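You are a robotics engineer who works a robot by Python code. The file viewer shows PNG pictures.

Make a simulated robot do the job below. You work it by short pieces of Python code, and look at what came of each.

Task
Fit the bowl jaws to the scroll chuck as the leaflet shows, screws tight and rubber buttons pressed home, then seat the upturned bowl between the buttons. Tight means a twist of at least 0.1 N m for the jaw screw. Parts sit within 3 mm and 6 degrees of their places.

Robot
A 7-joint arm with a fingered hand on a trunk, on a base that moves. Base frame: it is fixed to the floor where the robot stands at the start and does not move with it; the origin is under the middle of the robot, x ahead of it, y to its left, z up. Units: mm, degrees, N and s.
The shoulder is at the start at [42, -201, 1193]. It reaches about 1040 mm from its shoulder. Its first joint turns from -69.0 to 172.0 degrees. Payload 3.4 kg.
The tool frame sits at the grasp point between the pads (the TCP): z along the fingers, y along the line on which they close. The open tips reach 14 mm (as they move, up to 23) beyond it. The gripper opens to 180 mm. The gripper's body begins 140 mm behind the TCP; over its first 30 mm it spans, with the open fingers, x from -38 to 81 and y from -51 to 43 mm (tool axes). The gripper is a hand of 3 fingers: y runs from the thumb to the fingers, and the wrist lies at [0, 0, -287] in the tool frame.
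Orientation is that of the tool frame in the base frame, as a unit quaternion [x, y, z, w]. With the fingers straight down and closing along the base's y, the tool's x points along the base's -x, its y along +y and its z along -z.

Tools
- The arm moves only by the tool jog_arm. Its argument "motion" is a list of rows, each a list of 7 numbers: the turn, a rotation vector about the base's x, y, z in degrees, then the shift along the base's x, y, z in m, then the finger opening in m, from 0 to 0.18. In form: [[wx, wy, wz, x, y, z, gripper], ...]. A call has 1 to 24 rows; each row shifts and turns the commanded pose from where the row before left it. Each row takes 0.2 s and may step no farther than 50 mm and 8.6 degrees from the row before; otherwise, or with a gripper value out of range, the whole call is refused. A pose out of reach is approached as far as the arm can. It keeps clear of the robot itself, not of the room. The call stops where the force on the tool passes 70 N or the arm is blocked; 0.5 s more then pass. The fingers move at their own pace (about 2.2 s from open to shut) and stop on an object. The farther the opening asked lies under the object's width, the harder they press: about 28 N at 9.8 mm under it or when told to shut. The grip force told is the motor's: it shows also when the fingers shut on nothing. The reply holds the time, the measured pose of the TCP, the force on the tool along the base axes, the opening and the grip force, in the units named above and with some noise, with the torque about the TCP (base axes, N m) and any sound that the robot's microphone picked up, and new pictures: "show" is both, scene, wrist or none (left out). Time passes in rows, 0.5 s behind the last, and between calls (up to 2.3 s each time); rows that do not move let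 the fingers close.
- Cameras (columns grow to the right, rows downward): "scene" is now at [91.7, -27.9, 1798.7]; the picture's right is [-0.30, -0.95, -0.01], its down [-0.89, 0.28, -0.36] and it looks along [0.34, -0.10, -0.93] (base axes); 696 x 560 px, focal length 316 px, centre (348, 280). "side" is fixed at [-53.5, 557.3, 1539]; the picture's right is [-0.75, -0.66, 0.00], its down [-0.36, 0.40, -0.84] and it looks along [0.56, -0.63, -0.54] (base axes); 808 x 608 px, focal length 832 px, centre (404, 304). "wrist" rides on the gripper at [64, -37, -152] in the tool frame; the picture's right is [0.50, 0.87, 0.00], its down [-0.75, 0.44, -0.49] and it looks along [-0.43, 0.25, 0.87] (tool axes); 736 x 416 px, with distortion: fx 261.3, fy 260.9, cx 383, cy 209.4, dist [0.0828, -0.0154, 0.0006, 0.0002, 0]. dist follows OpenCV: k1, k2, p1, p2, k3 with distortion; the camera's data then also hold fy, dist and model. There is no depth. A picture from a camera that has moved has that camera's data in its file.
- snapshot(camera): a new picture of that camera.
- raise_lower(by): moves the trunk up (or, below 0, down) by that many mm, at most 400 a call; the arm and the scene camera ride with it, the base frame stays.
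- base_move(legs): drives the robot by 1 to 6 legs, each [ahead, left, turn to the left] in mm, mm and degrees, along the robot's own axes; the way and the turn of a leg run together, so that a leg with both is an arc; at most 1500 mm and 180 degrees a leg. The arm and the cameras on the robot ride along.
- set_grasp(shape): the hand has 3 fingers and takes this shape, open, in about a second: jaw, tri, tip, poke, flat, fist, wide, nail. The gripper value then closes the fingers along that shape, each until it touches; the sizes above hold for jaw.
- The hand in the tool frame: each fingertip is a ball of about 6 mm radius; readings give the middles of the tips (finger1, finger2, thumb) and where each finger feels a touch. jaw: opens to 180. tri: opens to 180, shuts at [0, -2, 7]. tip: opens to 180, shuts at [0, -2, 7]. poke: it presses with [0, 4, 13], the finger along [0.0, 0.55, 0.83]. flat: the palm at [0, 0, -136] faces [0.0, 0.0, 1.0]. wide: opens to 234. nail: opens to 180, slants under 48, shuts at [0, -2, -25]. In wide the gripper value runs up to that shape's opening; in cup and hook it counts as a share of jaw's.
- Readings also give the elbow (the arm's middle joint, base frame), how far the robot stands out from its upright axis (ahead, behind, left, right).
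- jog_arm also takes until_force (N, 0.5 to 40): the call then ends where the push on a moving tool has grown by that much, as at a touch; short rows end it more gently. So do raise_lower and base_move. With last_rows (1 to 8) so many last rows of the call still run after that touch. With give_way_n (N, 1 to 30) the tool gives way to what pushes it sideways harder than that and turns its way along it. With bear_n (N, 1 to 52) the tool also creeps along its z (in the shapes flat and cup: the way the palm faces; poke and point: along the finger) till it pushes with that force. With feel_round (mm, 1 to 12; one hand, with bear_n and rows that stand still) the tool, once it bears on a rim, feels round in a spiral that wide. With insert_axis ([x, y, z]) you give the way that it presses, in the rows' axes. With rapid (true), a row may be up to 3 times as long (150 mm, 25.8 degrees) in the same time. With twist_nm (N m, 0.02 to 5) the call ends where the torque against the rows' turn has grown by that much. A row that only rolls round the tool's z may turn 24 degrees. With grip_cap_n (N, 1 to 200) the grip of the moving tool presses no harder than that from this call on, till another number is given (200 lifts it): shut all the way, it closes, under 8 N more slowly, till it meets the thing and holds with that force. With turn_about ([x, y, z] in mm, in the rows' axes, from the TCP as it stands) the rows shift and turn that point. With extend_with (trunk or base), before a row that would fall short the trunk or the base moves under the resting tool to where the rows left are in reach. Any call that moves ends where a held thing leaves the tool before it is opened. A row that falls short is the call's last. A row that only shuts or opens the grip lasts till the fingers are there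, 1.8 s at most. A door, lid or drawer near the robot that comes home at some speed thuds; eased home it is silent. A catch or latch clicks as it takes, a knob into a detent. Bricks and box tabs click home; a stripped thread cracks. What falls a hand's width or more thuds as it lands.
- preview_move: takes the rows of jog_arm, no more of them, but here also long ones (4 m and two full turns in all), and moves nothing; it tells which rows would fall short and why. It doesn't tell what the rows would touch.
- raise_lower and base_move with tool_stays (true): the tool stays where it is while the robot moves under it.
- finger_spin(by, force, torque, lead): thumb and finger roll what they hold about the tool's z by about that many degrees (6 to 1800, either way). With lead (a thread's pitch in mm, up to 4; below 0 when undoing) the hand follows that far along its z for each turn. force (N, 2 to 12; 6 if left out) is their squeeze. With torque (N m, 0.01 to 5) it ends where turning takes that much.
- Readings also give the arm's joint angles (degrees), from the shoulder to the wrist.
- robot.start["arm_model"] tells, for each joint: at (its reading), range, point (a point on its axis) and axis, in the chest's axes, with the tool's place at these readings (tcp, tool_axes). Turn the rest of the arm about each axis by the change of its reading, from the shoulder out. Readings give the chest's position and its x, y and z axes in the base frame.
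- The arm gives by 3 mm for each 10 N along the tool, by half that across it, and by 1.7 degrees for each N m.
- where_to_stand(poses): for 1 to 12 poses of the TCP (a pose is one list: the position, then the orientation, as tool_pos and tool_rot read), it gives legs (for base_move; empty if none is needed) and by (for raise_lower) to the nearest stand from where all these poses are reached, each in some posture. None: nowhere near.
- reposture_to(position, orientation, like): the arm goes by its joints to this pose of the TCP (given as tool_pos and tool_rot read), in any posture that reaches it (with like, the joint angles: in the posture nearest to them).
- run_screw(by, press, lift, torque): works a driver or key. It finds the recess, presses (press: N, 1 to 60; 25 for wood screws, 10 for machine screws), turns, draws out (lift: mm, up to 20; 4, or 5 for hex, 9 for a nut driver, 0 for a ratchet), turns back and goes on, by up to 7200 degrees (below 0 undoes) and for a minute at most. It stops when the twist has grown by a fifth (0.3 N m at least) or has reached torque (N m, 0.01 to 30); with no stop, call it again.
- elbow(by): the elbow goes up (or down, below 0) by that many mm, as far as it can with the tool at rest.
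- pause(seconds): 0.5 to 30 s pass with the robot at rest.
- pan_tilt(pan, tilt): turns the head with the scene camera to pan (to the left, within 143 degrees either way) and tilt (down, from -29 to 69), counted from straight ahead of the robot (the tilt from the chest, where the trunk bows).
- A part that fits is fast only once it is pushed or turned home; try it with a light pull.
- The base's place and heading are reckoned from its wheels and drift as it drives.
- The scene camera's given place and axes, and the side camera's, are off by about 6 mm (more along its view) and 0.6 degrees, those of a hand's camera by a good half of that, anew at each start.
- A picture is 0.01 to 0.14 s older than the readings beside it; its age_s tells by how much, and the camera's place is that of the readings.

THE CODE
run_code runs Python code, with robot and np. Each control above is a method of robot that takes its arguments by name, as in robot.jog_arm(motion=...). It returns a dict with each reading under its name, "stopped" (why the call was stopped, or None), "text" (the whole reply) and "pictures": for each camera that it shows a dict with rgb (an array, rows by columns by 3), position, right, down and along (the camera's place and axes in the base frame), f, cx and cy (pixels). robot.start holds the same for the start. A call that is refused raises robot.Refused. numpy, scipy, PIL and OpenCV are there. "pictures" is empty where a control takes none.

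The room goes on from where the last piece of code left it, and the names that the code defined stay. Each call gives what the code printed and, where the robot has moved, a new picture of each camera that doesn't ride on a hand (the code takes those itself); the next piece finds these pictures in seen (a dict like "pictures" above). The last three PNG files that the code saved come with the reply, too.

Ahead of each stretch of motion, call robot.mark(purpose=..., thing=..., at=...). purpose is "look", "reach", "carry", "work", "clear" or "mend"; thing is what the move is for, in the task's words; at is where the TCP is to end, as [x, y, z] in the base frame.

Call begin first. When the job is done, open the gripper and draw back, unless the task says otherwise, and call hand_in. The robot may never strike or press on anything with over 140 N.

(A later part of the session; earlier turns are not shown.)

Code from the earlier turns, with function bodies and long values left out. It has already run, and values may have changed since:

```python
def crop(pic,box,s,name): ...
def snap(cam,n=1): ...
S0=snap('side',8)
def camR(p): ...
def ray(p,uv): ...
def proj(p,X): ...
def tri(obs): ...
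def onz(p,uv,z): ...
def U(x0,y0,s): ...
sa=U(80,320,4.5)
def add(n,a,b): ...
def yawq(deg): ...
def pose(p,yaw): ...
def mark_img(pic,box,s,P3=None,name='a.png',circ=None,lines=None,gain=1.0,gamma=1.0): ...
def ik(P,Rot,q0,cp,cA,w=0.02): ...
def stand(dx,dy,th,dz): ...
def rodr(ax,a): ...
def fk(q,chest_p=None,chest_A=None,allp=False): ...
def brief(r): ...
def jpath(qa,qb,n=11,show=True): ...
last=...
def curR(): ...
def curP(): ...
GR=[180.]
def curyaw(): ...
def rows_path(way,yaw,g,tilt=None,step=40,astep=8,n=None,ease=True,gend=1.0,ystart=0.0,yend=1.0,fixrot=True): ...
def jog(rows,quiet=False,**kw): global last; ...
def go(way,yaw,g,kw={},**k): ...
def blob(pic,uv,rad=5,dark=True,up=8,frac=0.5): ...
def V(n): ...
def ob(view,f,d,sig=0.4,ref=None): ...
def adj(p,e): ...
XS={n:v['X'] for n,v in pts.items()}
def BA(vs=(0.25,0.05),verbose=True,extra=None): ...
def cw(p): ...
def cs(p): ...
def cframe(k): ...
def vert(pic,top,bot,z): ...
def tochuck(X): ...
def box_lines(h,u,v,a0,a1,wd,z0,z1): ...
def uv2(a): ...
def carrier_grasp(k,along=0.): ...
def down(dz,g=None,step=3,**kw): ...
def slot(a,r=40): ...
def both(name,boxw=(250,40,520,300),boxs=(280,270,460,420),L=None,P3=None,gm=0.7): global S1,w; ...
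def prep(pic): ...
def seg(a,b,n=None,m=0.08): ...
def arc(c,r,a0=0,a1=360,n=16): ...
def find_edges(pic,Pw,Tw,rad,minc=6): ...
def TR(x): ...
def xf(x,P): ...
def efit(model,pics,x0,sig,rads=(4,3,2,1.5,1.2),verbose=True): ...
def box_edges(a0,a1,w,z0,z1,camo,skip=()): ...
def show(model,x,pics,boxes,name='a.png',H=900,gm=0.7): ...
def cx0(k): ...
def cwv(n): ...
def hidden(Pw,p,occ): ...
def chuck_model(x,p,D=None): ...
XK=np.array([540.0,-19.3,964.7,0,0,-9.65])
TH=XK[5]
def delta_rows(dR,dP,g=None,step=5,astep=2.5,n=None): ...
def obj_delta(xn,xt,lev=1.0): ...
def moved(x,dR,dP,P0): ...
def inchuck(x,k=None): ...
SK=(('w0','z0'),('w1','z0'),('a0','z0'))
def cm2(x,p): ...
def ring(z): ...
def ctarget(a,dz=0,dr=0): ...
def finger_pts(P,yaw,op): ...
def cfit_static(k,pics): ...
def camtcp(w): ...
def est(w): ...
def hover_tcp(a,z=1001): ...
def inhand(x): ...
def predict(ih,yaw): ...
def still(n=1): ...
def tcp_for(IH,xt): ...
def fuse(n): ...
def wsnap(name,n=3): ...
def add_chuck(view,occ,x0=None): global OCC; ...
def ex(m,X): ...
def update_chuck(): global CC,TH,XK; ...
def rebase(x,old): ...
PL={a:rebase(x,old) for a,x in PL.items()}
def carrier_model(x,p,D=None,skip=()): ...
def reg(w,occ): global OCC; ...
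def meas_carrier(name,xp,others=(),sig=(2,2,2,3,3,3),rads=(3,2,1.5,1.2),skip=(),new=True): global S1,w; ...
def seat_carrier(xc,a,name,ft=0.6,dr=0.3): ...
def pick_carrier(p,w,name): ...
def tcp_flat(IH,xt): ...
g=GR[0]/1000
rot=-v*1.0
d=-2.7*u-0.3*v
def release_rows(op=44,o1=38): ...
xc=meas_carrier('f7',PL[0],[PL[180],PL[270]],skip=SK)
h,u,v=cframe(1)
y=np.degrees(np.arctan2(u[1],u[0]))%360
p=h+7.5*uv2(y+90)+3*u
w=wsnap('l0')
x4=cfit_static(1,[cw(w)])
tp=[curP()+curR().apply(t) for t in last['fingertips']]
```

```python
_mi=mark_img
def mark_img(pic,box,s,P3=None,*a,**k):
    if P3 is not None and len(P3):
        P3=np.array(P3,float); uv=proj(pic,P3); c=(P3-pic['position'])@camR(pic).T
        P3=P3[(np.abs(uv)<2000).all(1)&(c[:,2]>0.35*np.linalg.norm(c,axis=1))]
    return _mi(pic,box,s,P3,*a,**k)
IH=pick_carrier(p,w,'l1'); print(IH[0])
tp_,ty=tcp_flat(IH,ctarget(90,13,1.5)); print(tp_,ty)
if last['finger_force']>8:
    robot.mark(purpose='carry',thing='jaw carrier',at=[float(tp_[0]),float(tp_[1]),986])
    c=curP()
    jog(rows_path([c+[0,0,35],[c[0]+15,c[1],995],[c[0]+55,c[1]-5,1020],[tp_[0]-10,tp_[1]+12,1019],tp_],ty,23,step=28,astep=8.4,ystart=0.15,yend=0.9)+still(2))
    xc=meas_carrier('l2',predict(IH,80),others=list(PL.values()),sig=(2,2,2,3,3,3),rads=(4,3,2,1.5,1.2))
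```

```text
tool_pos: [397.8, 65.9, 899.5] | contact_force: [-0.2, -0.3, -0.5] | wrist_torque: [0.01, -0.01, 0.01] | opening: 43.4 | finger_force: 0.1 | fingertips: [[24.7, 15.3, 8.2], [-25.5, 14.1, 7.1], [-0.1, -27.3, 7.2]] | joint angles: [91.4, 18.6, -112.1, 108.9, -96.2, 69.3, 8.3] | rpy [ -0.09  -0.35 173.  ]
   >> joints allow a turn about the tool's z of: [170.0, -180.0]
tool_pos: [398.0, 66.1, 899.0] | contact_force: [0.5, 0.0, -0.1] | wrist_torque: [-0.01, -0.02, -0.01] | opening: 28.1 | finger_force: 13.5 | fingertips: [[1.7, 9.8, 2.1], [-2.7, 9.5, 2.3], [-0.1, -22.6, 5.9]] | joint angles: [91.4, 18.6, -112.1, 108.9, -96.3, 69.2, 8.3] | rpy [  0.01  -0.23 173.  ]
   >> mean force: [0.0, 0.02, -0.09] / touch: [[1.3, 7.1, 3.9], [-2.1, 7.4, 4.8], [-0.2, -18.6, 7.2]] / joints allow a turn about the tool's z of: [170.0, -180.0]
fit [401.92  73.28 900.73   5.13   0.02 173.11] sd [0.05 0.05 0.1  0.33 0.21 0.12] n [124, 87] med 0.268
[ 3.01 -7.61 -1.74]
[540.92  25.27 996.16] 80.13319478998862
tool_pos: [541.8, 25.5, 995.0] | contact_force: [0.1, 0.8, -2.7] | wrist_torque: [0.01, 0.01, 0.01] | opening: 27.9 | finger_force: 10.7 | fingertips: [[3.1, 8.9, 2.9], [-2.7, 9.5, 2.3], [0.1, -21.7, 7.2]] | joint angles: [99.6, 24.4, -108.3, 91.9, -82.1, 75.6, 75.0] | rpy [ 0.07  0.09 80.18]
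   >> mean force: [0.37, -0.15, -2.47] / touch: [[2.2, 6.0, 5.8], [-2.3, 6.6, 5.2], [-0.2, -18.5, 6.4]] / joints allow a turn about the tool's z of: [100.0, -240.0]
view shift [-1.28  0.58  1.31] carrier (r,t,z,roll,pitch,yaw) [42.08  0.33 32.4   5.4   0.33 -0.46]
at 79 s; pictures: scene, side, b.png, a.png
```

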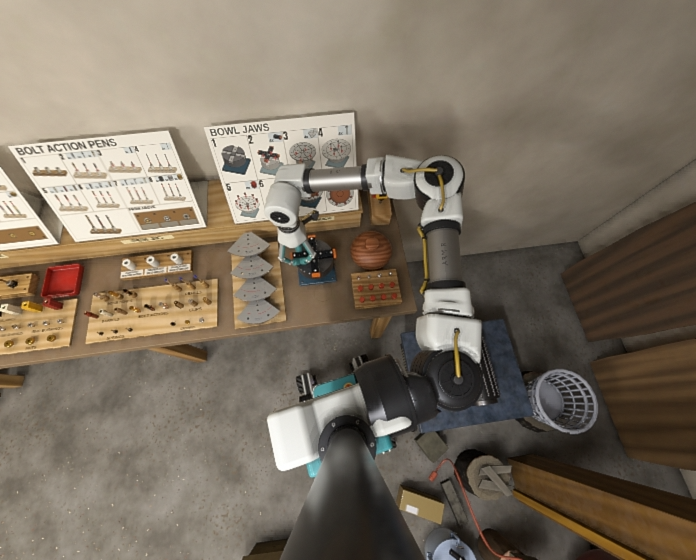

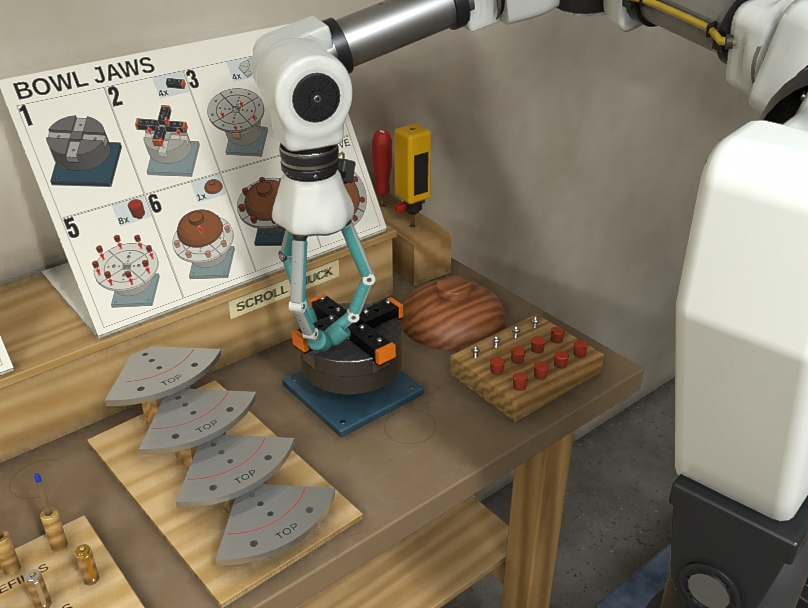

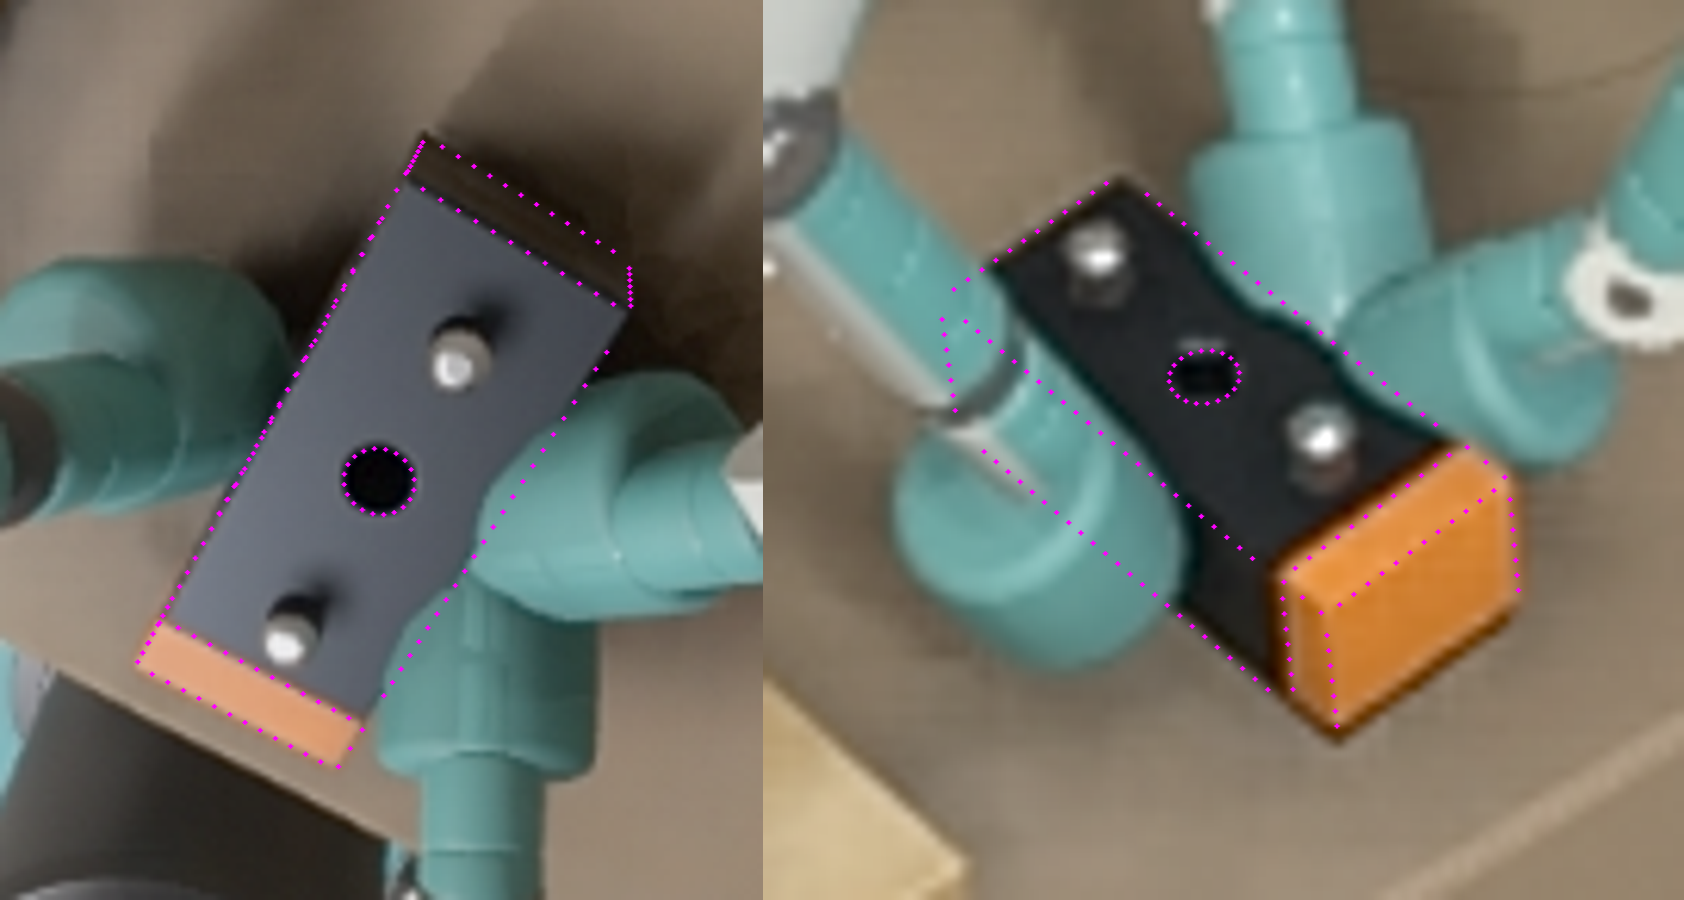

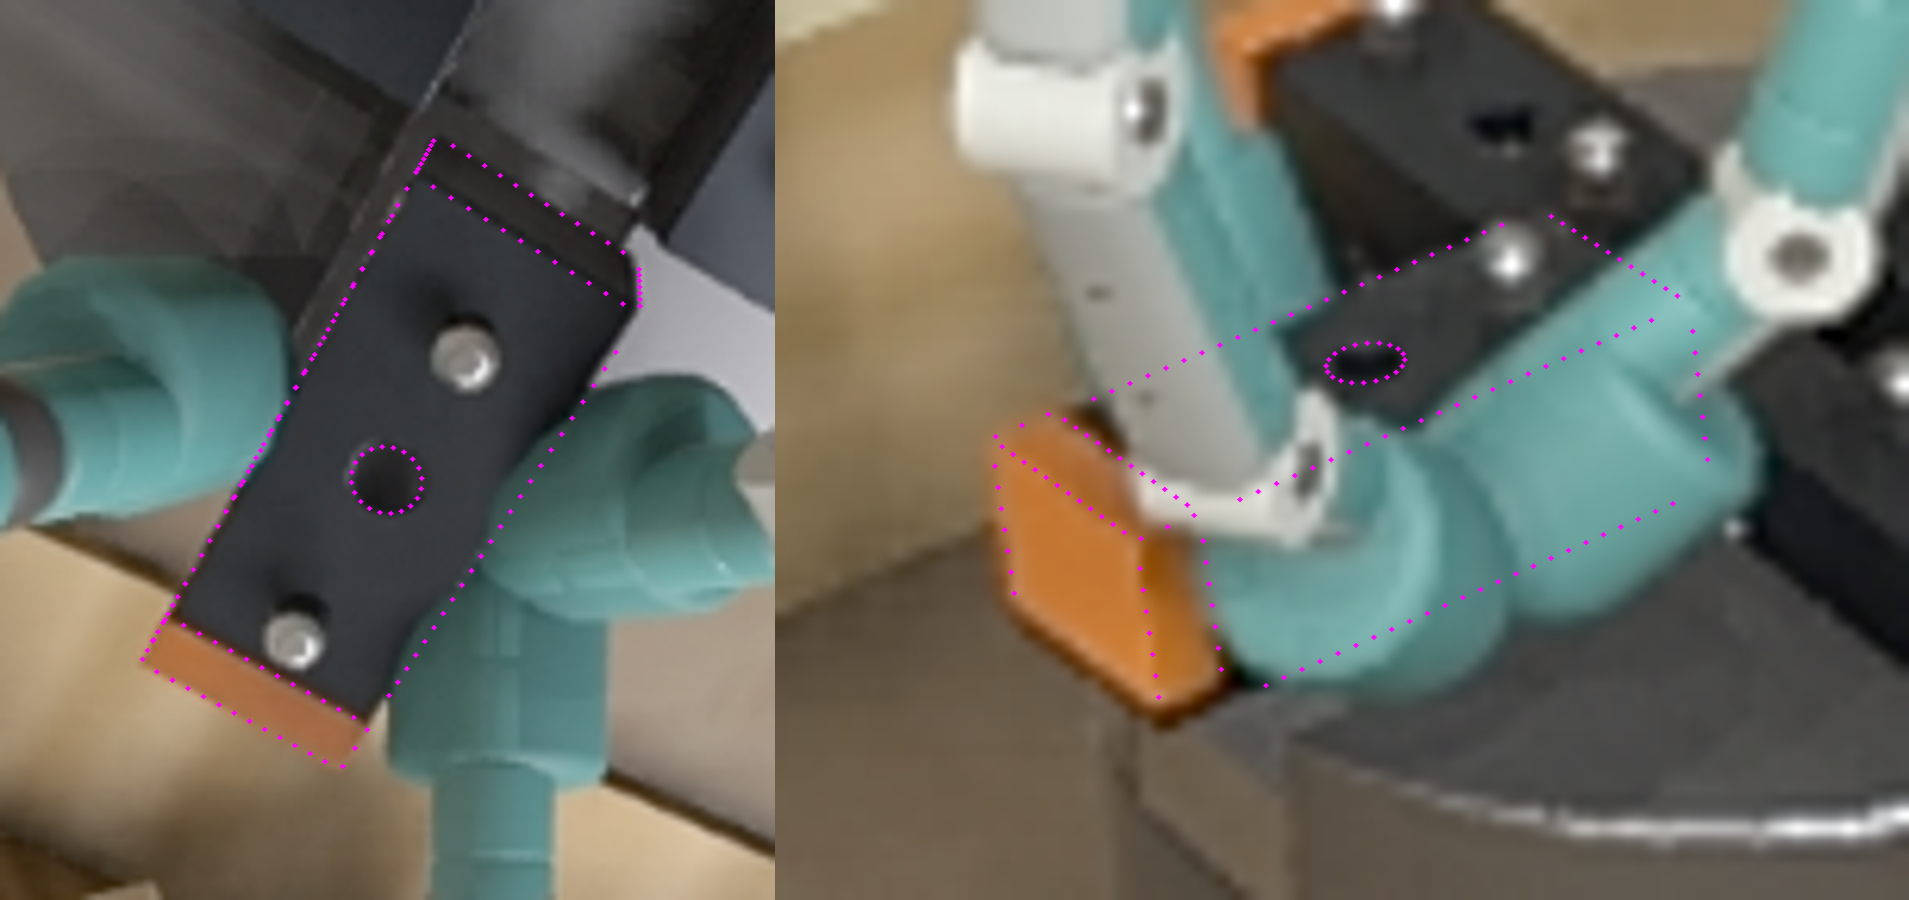

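```python
xn=xc.copy(); xn[3]*=0.95
dR,dP=obj_delta(xn,ctarget(90,9.5,1.4)); jog(delta_rows(dR,dP,step=3)+still(2))
xc=meas_carrier('l3',ctarget(90,9.5,1.4),list(PL.values()))
e=inchuck(xc)
if abs(e[1])<1.5 and abs(e[3])<3 and abs(e[5])<2:
    xc=seat_carrier(xc,90,'l4',ft=0.5,dr=1.1)
```

```text
tool_pos: [540.2, 24.5, 990.4] | contact_force: [-0.4, 0.1, -1.5] | wrist_torque: [0.02, 0.01, -0.03] | opening: 27.6 | finger_force: 10.2 | fingertips: [[3.1, 8.9, 2.9], [-2.7, 9.5, 2.3], [0.1, -21.7, 7.2]] | joint angles: [100.8, 24.8, -109.2, 96.3, -87.2, 73.2, 79.7] | rpy [-4.85 -0.4  80.6 ]
   >> mean force: [-0.21, -0.19, -1.83] / touch: [[2.1, 5.5, 5.3], [-2.6, 5.9, 4.7], [0.3, -18.8, 5.7]] / joints allow a turn about the tool's z of: [90.0, -250.0]
view shift [-0.19  0.76  1.49] carrier (r,t,z,roll,pitch,yaw) [41.63 -0.21 29.   -1.22 -0.41  0.07]
stopped: stopped in row 9: the force on the tool changed by as much as was asked; the commanded pose now lies on the row's line, as far along as the tool got | tool_pos: [539.9, 25.8, 983.9] | contact_force: [0.2, -0.6, -1.6] | wrist_torque: [-0.05, 0.01, -0.04] | opening: 27.7 | finger_force: 10.9 | fingertips: [[3.1, 8.9, 2.9], [-2.7, 9.5, 2.3], [0.1, -21.7, 7.2]] | joint angles: [100.0, 24.4, -109.4, 95.4, -87.2, 73.3, 79.2] | rpy [-4.39 -0.03 80.67]
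   >> touch: [[2.9, 6.2, 4.1], [-3.0, 6.6, 4.0], [-0.6, -19.1, 5.6]] / joints allow a turn about the tool's z of: [90.0, -250.0] / stopped in row 9: the force on the tool changed by as much as was asked; the commanded pose now lies on the row's line, as far along as the tool got
view shift [ 0.4  -0.1   0.79] carrier (r,t,z,roll,pitch,yaw) [41.02 -0.06 20.98  0.46 -0.36  0.2 ]
at 82 s; pictures: scene, side, a.png
```

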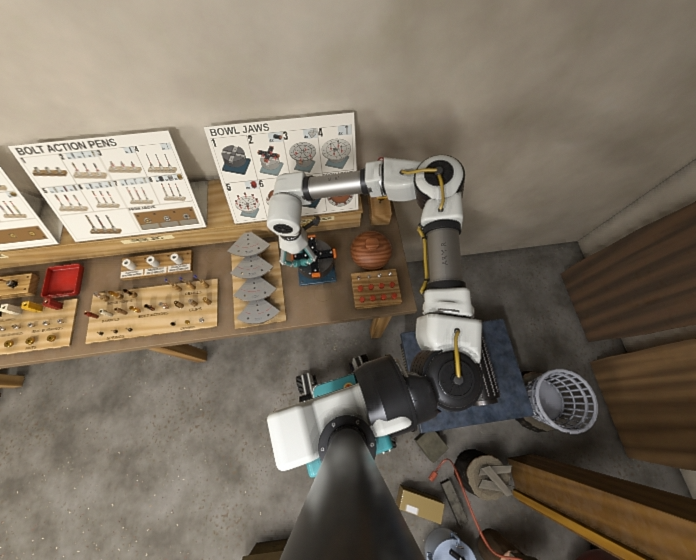

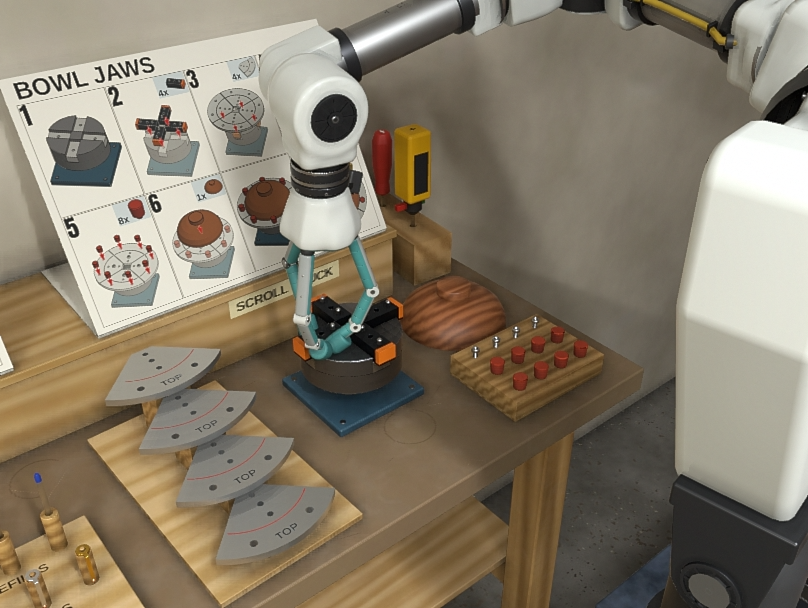

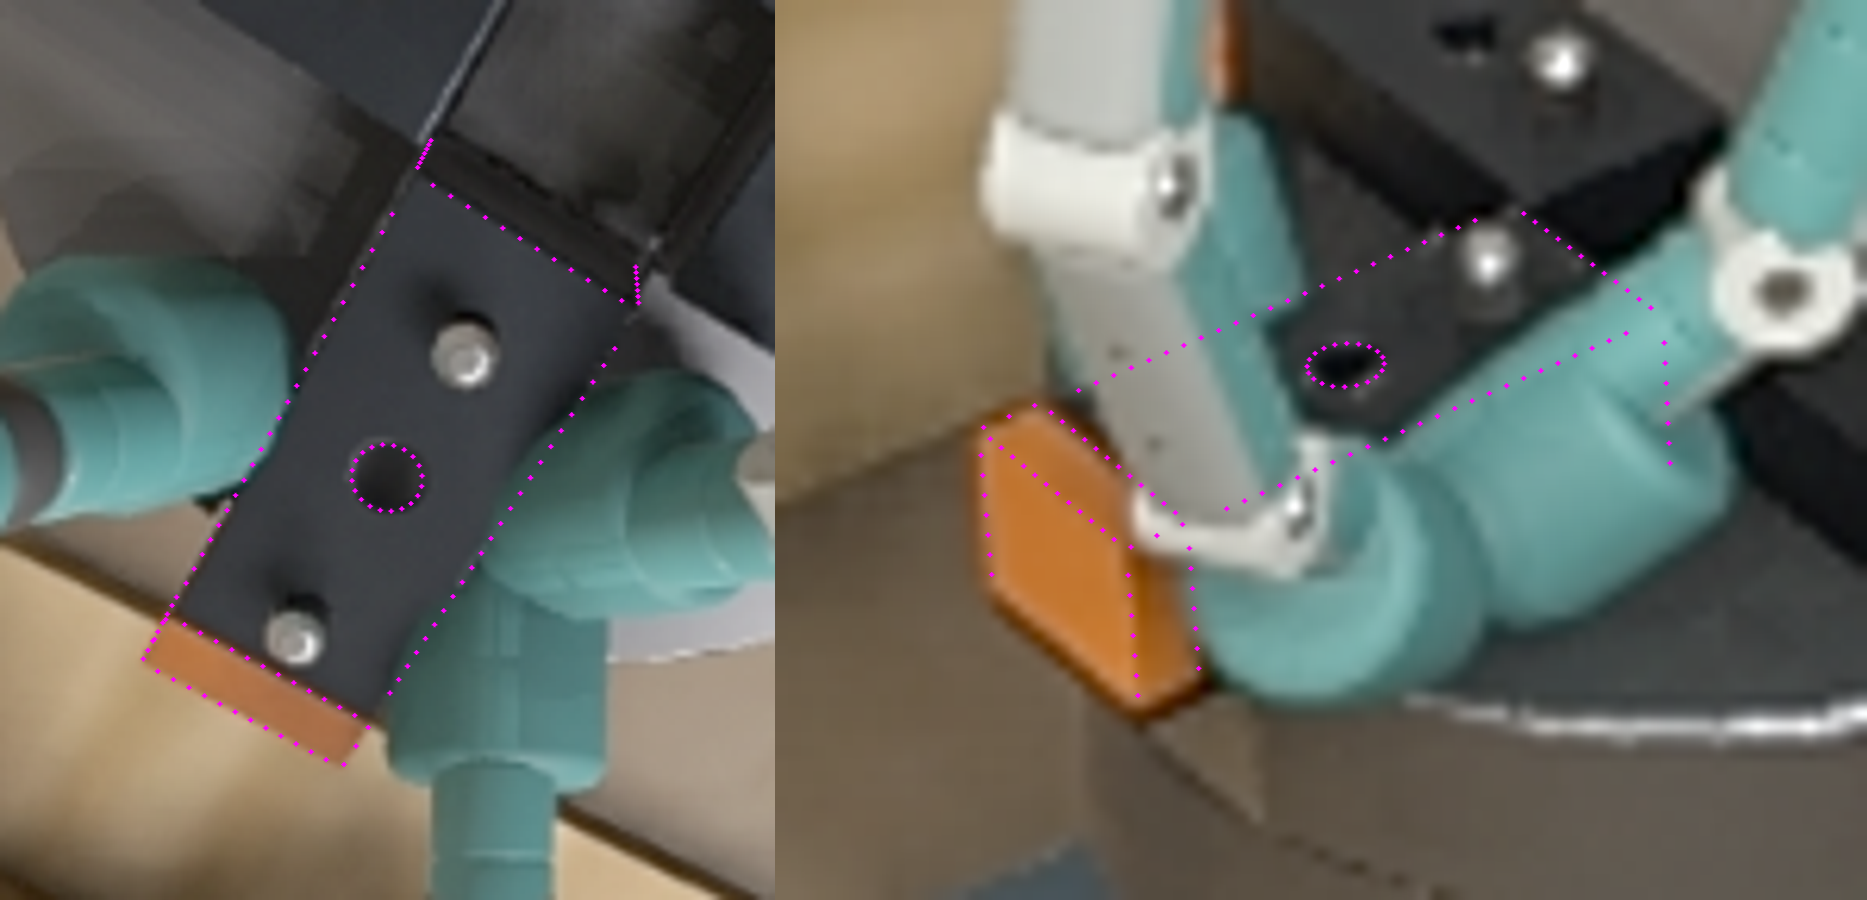

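```python
d=-1.0*uv2(TH+90); g=GR[0]/1000
jog([[0,0,0,d[0]/1000,d[1]/1000,-0.0003,g]]+still(2))
xc=meas_carrier('l5',ctarget(90,0.5,0),list(PL.values()),skip=SK)
if abs(inchuck(xc)[0]-40)<0.7:
    robot.mark(purpose='clear',thing='jaw carrier',at=[540,25,1020])
    jog([[0,0,0,0,0,0,0.037],[0,0,0,0,0,0.005,0.039],[0,0,0,0,0,0.010,0.040],[0,0,0,0,0,0.016,0.05],[0,0,0,0,0.002,0.012,0.07]])
    xc=meas_carrier('l6',ctarget(90,0,0),list(PL.values()),skip=SK); PL[90]=xc
    mark_img(cw(w),(0,0,736,416),2,None,'b.png',gamma=0.7)
```

```text
tool_pos: [541.2, 23.9, 983.7] | contact_force: [1.8, 1.5, -0.2] | wrist_torque: [0.03, -0.07, 0.06] | opening: 27.8 | finger_force: 10.5 | fingertips: [[3.1, 8.9, 2.9], [-2.7, 9.5, 2.3], [0.1, -21.7, 7.2]] | joint angles: [100.0, 24.7, -109.4, 95.9, -87.4, 73.1, 79.4] | rpy [-4.48  0.04 80.58]
   >> mean force: [1.16, 0.81, -0.05] / touch: [[3.2, 5.1, 3.4], [-3.7, 5.0, 5.1], [-0.3, -20.1, 6.7]] / joints allow a turn about the tool's z of: [90.0, -250.0]
view shift [-1.53 -0.41  0.8 ] carrier (r,t,z,roll,pitch,yaw) [39.53  0.25 20.57 -0.45 -1.03  0.15]
tool_pos: [539.9, 25.8, 1026.9] | contact_force: [-0.1, 0.9, 0.1] | wrist_torque: [-0.01, 0.01, 0.0] | opening: 70.1 | finger_force: 0.1 | fingertips: [[34.8, 20.1, 7.5], [-34.4, 19.9, 7.2], [0.7, -40.6, 7.1]] | joint angles: [103.0, 25.2, -107.1, 96.1, -84.2, 76.6, 78.5] | rpy [-4.48  0.04 80.58]
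   >> joints allow a turn about the tool's z of: [90.0, -250.0]
view shift [-0.79 -0.01  0.38] carrier (r,t,z,roll,pitch,yaw) [39.64  0.57 20.13 -0.33 -0.19  0.55]
at 86 s; pictures: scene, side, a.png, b.png
```

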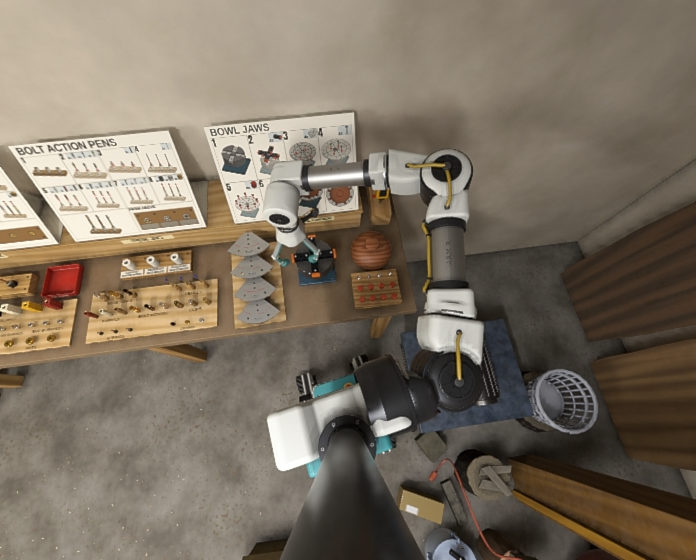

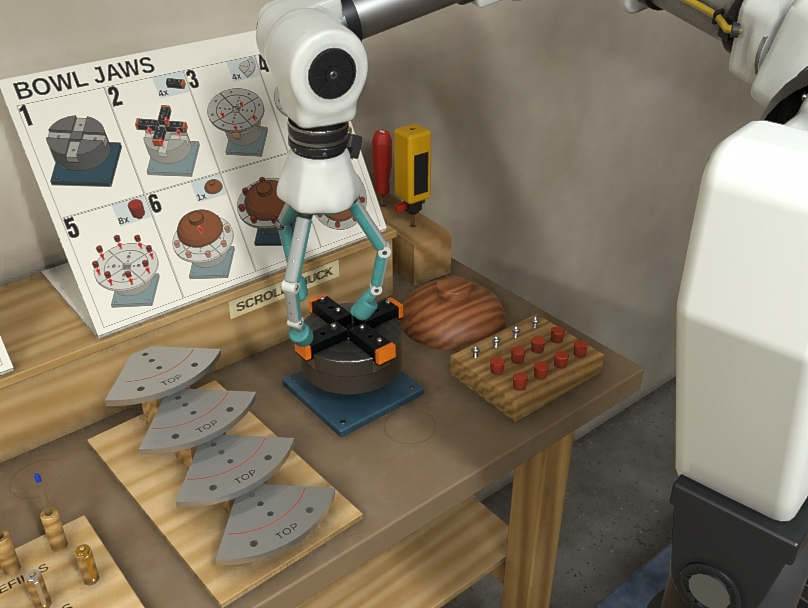

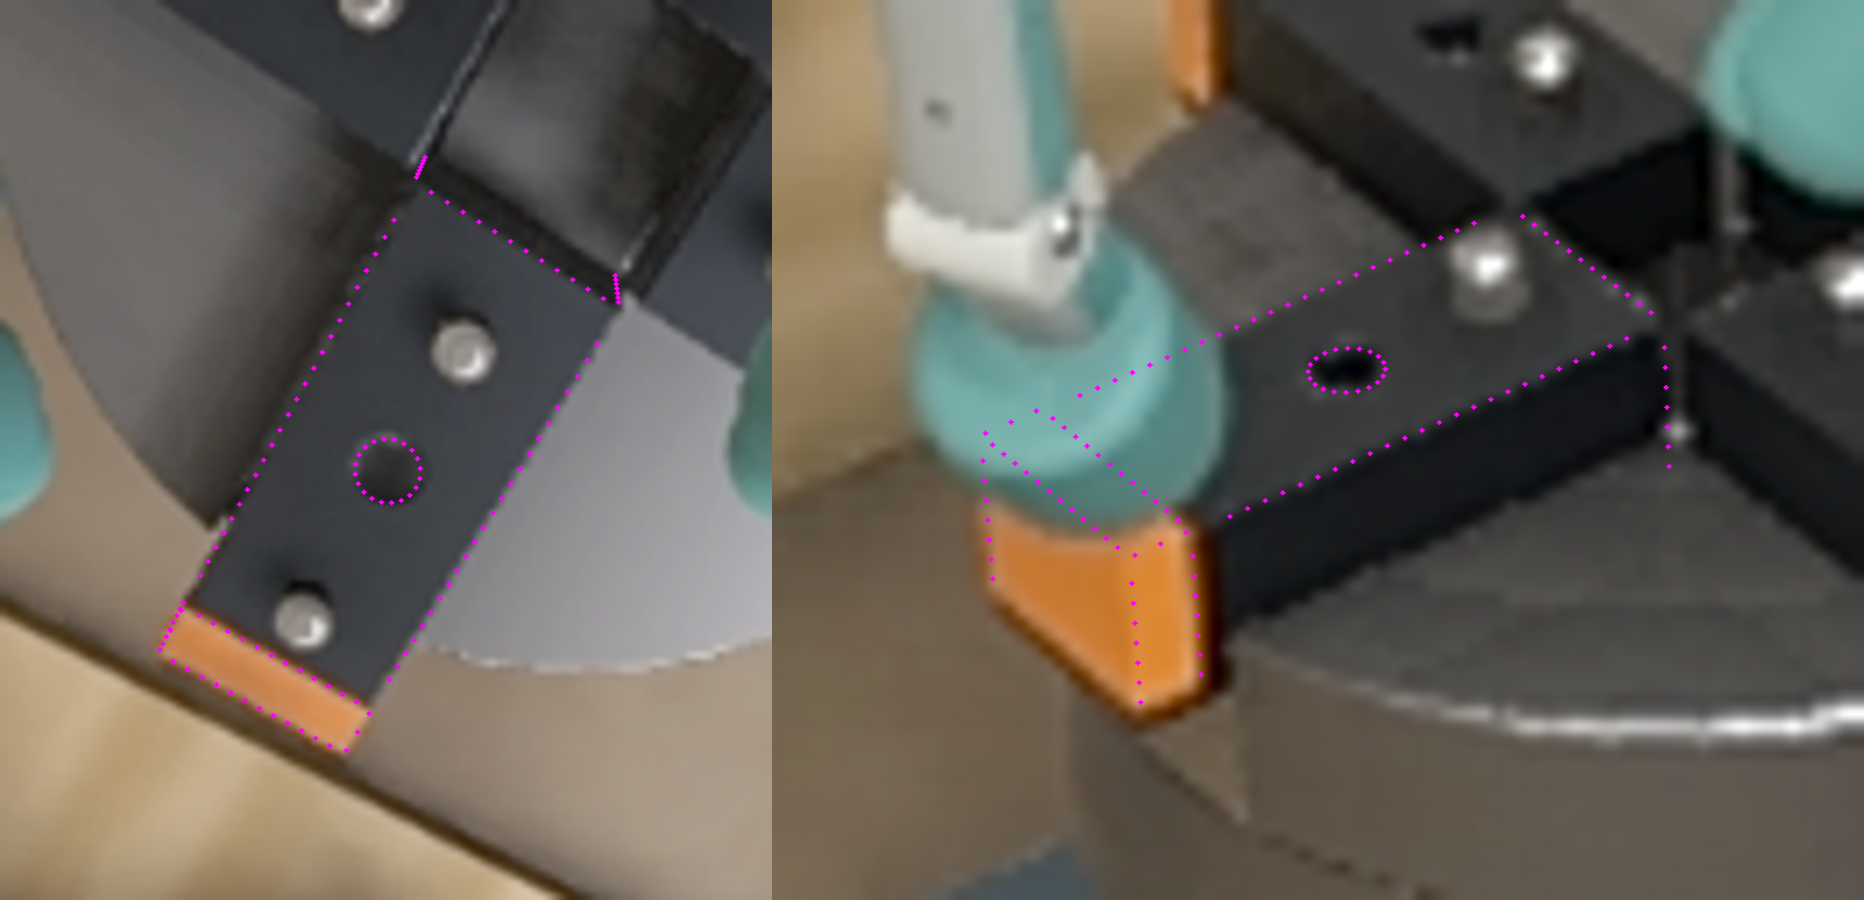

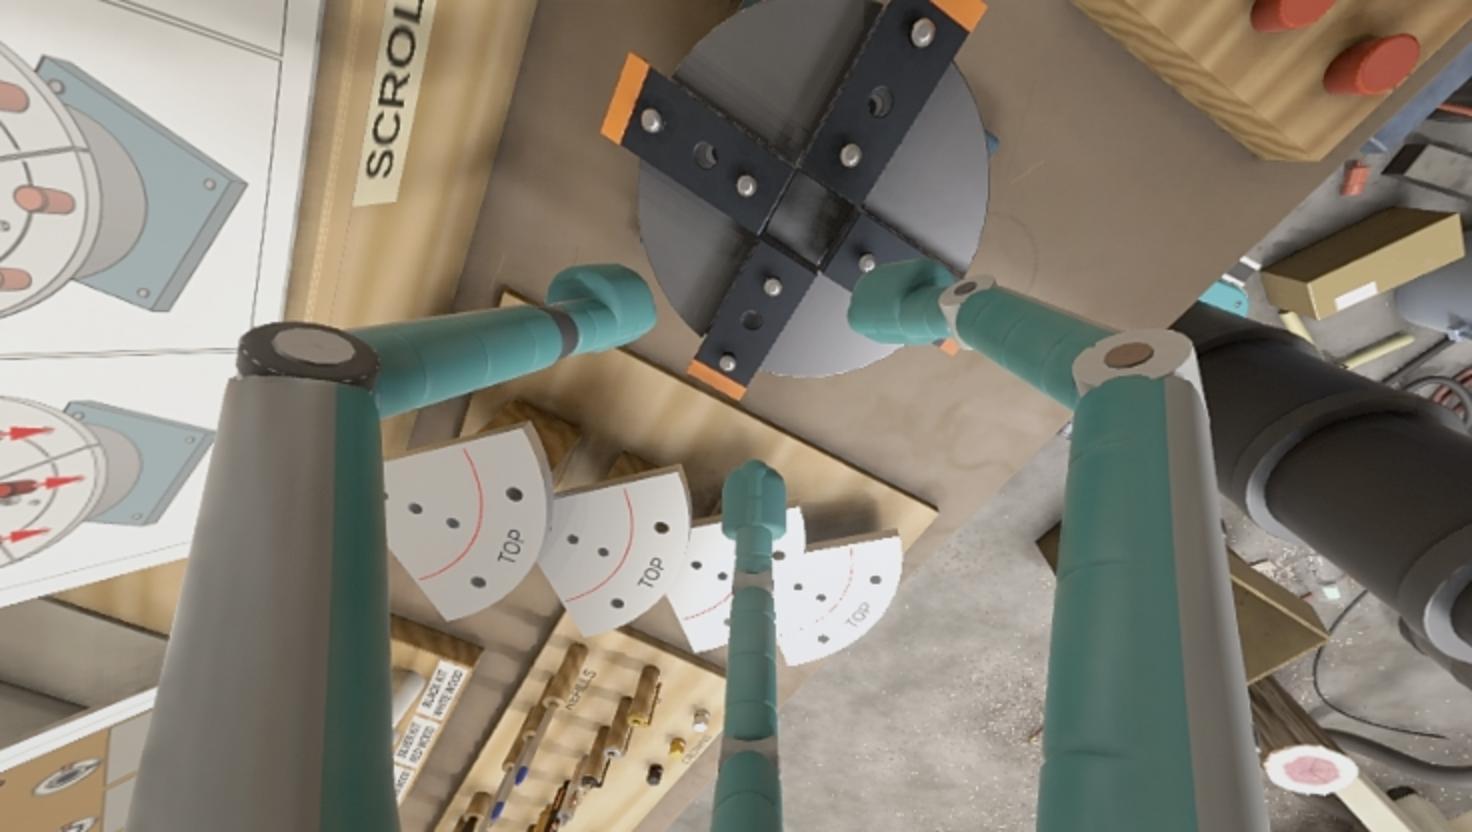

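```python
add_chuck('f2',[PL[180],PL[270],ctarget(0,11)]);add_chuck('l6',list(PL.values()));add_chuck('l2',[PL[180],PL[270],PL[0],ctarget(90,12,2)]);add_chuck('r4',[PL[180],PL[270]]);add_chuck('f7',[PL[180],PL[270],PL[0]])
ob('l6',U(0,0,2),dict(A1=(415,508),A2=(452,523),A3=(478,582),A4=(514,493),B1=(572,539),B2=(603,552),B3=(617,603),B4=(661,527),C1=(696,565),D1=(797,587),D2=(821,597),D3=(823,638),D4=(876,580)),0.25,6)
names=BA(vs=(0.5,0.08),extra=ex)
old=XK.copy();update_chuck();PL={a:rebase(x,old) for a,x in PL.items()}
PD=np.array([100.,13.,0.5,86.,22.5,3.3,3.9,-16,18,6.])
def plate_parts(x,p,D=None):
    D=PD if D is None else D;Ro,ri,gp,Rb,ab,hr,br,h0,h2,th=D;c=np.array([-40.,0,0]);E=[]
    camo=TR(x).inv().apply(p['position']-x[:3])
    for s in(1,-1):
        dv=uv2(45*s);n_=uv2(135*s);o=c-n_*gp;t0=(ri-40-o[0])/dv[0];t1=np.sqrt(Ro**2-gp**2)
        E.append((*seg(o+dv*t0,o+dv*t1,30,0.04),True)); E.append((*seg(o+dv*t0-[0,0,th],o+dv*t1-[0,0,th],15,0.04),(camo-o)@n_>15))
        E.append((*arc(c+Rb*uv2(ab*s),br,n=16),True))
    yi=ri-gp*1.414
    E.append((*seg([ri-40,-yi,0],[ri-40,yi,0],10),True)); E.append((*arc(c,Ro,-43,43,40),True))
    for h in(h0,0,h2): E.append((*arc([h,0,0],hr,n=16),True))
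    return E
POCC=[]
def inplate(Pw,p,xo,mg=1.5):
    o=p['position'];Ri=TR(xo).inv();a=Ri.apply(o-xo[:3]);d=Ri.apply(Pw-xo[:3])-a;h=np.zeros(len(Pw),bool)
    for z in(0,-6):
        t=(z-a[2])/d[:,2];Q=a+d*t[:,None]+[40,0,0]
        h|=(t<1)&(np.hypot(Q[:,0],Q[:,1])<PD[0]+mg)&(Q[:,0]>PD[1]-mg)&(np.abs(Q[:,1])<Q[:,0]+mg)
    return h
def plate_model(x,p,D=None):
    E=plate_parts(x,p,D);P_=xf(x[:6],np.vstack([e[0] for e in E]));v=np.concatenate([np.full(len(e[0]),bool(e[2])) for e in E])
    for xo in POCC: v&=~inplate(P_,p,xo)
    return P_,TR(x).apply(np.vstack([e[1] for e in E])),v
def px0(n):
    u=(XS[n+'3']+XS[n+'4'])/2-XS[n+'1']; t=XS[n+'4']-XS[n+'3'];return np.r_[XS[n+'1'],0,0,(np.degrees(np.arctan2(t[1],t[0]))-90)%360]
for n in 'ABCD': print(n,px0(n))
pics=[cwv('w2'),cs(S0),cwv('l6')]
xa=efit(lambda x,p:plate_model(x[:6],p,x[6:]),pics,np.r_[px0('A'),PD],[1,1,1,.5,.5,1]+[3,2,1,2,1,1,1,1,1,1],rads=(4,3,2,1.5,1.2))
show(lambda x,p:plate_model(x[:6],p,x[6:]),xa,pics[:2],[12,12],H=700)
mark_img(cs(S0),(60,230,410,400),4,None,'b.png'); mark_img(cwv('l6'),(100,0,330,330),4,None,'c.png')
```

```text
f2 [ 0.36 -0.6  -0.69 -0.13 -0.54  0.29]
l6 [ 1.39 -0.12 -0.51  0.08  3.13 -0.  ]
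l2 [ 1.38 -0.54 -1.41  0.47  0.59 -0.12]
r4 [-0.14 -1.11  0.3  -0.48 -0.35  0.1 ]
f7 [ 0.23 -1.16 -1.06  0.57  0.03  0.03]
side [-1.52 -7.23 -1.73  0.36 -0.13 -0.18]
scene [ 1.42  3.09  7.74 -0.15 -0.23 -0.12]
mount [ 4.26 -0.06  3.56  0.2  -0.02 -0.06]
mount sd [0.29 0.54 0.84 0.08 0.09 0.14]  point sd [0.68 0.64 1.08]
side rms 0.15 [] 
scene rms 0.22 [] 
f2 rms 0.31 [] [-0.32  0.1  -0.08 -0.    0.06 -0.08]
f7 rms 0.17 [] [-0.02  0.44 -0.18  0.03 -0.    0.02]
l2 rms 0.18 [] [ 0.36  0.61 -0.38  0.03 -0.04  0.02]
l6 rms 0.18 [] [ 0.6   0.18 -0.13 -0.04  0.08 -0.12]
n1 rms 0.13 [] [-0.11  0.04 -0.23  0.05  0.01 -0.01]
n2 rms 0.1 [] [ 0.08 -0.3   0.18 -0.02  0.01 -0.01]
n4 rms 0.14 [] [ 0.98  0.59  0.66  0.05 -0.06  0.01]
n5 rms 0.48 [('s1', [0.7, 0.8]), ('s2', [0.5, 0.9])] [ 0.22 -0.49 -0.28  0.01 -0.07 -0.04]
r0 rms 0.28 [] [ 0.03 -0.26  0.33 -0.02  0.    0.03]
r2 rms 0.3 [] [-0.34 -0.    0.4  -0.01 -0.01  0.03]
r4 rms 0.13 [] [ 0.11 -0.46  0.23 -0.03  0.   -0.01]
w2 rms 0.16 [] [-0.38 -0.37 -0.17  0.    0.06  0.02]
w3 rms 0.21 [] [-0.4   0.26 -0.34 -0.02 -0.05  0.06]
w4 rms 0.19 [] [-0.17  0.3   0.13  0.03  0.    0.05]
w5 rms 0.17 [] [-0.23 -0.65  0.01 -0.04  0.02  0.01]
chuck [541.21 -20.39 965.3    0.     0.    -9.83] [971.44 971.75 971.84 972.17]
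A [667.63 173.95 974.82   0.     0.   172.23]
B [596.27 183.65 954.94   0.     0.   172.11]
C [524.98 193.21 935.27   0.     0.   172.25]
D [453.84 202.86 915.19   0.     0.   172.15]
fit [667.68 173.92 974.84  -0.13   0.04 172.25 100.91  13.75   0.91  85.98  22.46   3.07   3.77 -15.96  17.91   0.1 ] sd [0.1  0.05 0.05 0.07 0.08 0.06 0.11 0.14 0.08 0.12 0.06 0.04 0.05 0.15 0.14 0.27] n [205, 190, 172] med 0.096
at 86 s; pictures: b.png, c.png
```

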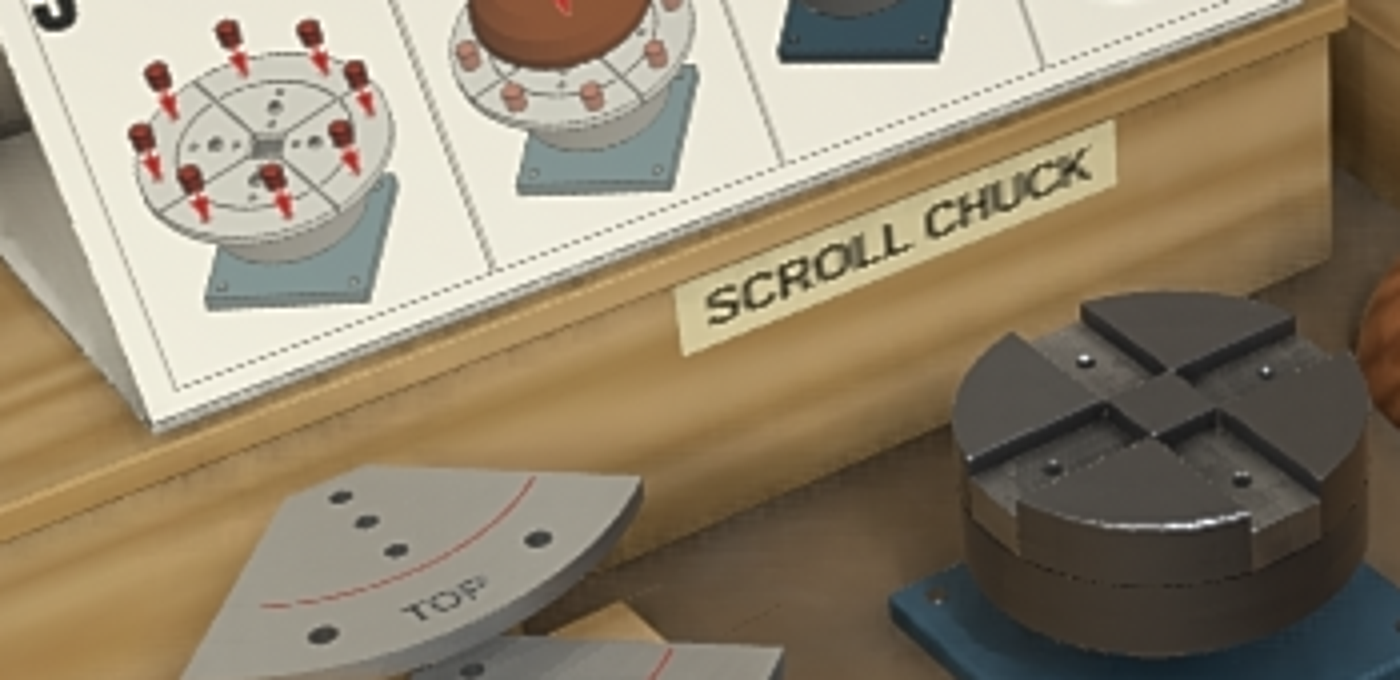

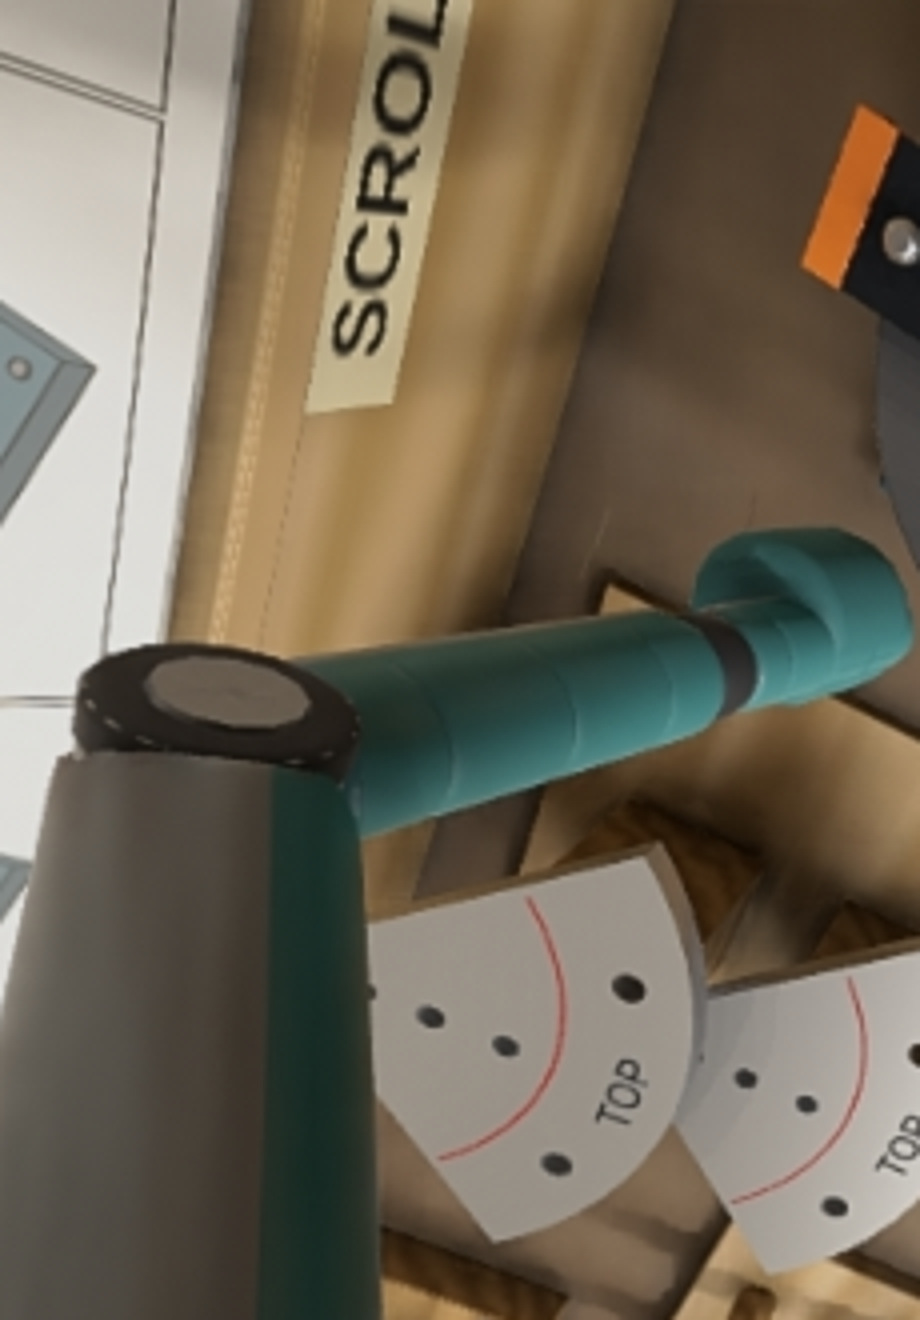

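```python
SC=cs(S0); L6=cwv('l6'); f1=U(60,230,4); f6=U(100,0,4)
def plane(pic,a,b):
    o,d1=ray(pic,a);_,d2=ray(pic,b);n=np.cross(d1,d2);n/=np.linalg.norm(n);return n,n@o
def line_at_y(p1,p2,y): return np.linalg.solve(np.array([p1[0],p2[0],[0,1,0]]),[p1[1],p2[1],y])
lip=(plane(SC,f1(0,519),f1(1340,8)),plane(L6,f6(320,0),f6(232,600)))
lf=(plane(SC,f1(160,433),f1(1310,0)),plane(L6,f6(246,0),f6(178,600)))
for y in(-40,0,100,170): print(y,line_at_y(*lip,y),line_at_y(*lf,y))
print('thickness',974.8-vert(SC,sa(115,360),sa(118,386),974.8),954.9-vert(SC,sa(268,578),sa(271,603),954.9),935.2-vert(SC,sa(434,820),sa(437,843),935.2))
print('riser foot',onz(SC,f1(1330,262),880.3),onz(SC,f1(700,545),880.3),onz(L6,f6(672,0),880.3),onz(L6,f6(415,895),880.3))
PD=np.array([100.9,13.8,0.9,86.,22.5,3.07,3.77,-16,18,7.5])
XP={}
for n in 'ABCD':
    POCC=[XP[m] for m in XP]
    XP[n]=efit(plate_model,[cs(S0),L6],px0(n),[1,1,1,.05,.05,1],rads=(2,1.5,1.2))
POCC=[];show(plate_model,XP['A'],[cwv('w2'),SC],[12,12],H=700)
mark_img(SC,(60,230,410,400),4,None,'b.png',lines=[[line_at_y(*lip,y) for y in(-200,300)]])
```

```text
-40 [682.27 -40.   986.26] [689.46 -40.   989.36]
0 [688.74   0.   986.54] [695.3   0.  990.1]
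100 [704.93 100.   987.26] [709.89 100.   991.94]
170 [716.27 170.   987.76] [720.1  170.   993.23]
thickness 7.737637459248276 7.500620033156338 6.997838756657757
riser foot [ 652.64 -219.86  880.3 ] [693.16  45.8  880.3 ] [684.07 -49.   880.3 ] [730.56 222.78 880.3 ]
fit [667.59 173.88 974.86  -0.09   0.   172.18] sd [0.05 0.06 0.05 0.06 0.04 0.07] n [190, 171] med 0.08800000000000001
fit [596.26 183.55 954.94  -0.02  -0.01 172.16] sd [0.05 0.06 0.05 0.04 0.05 0.07] n [190, 158] med 0.10800000000000001
fit [524.91 193.21 935.15  -0.02  -0.01 172.14] sd [0.06 0.06 0.07 0.05 0.05 0.09] n [176, 102] med 0.11200000000000002
fit [453.73 202.89 915.14  -0.02  -0.04 172.2 ] sd [0.05 0.06 0.06 0.05 0.06 0.08] n [176, 145] med 0.124
at 86 s; pictures: b.png
```

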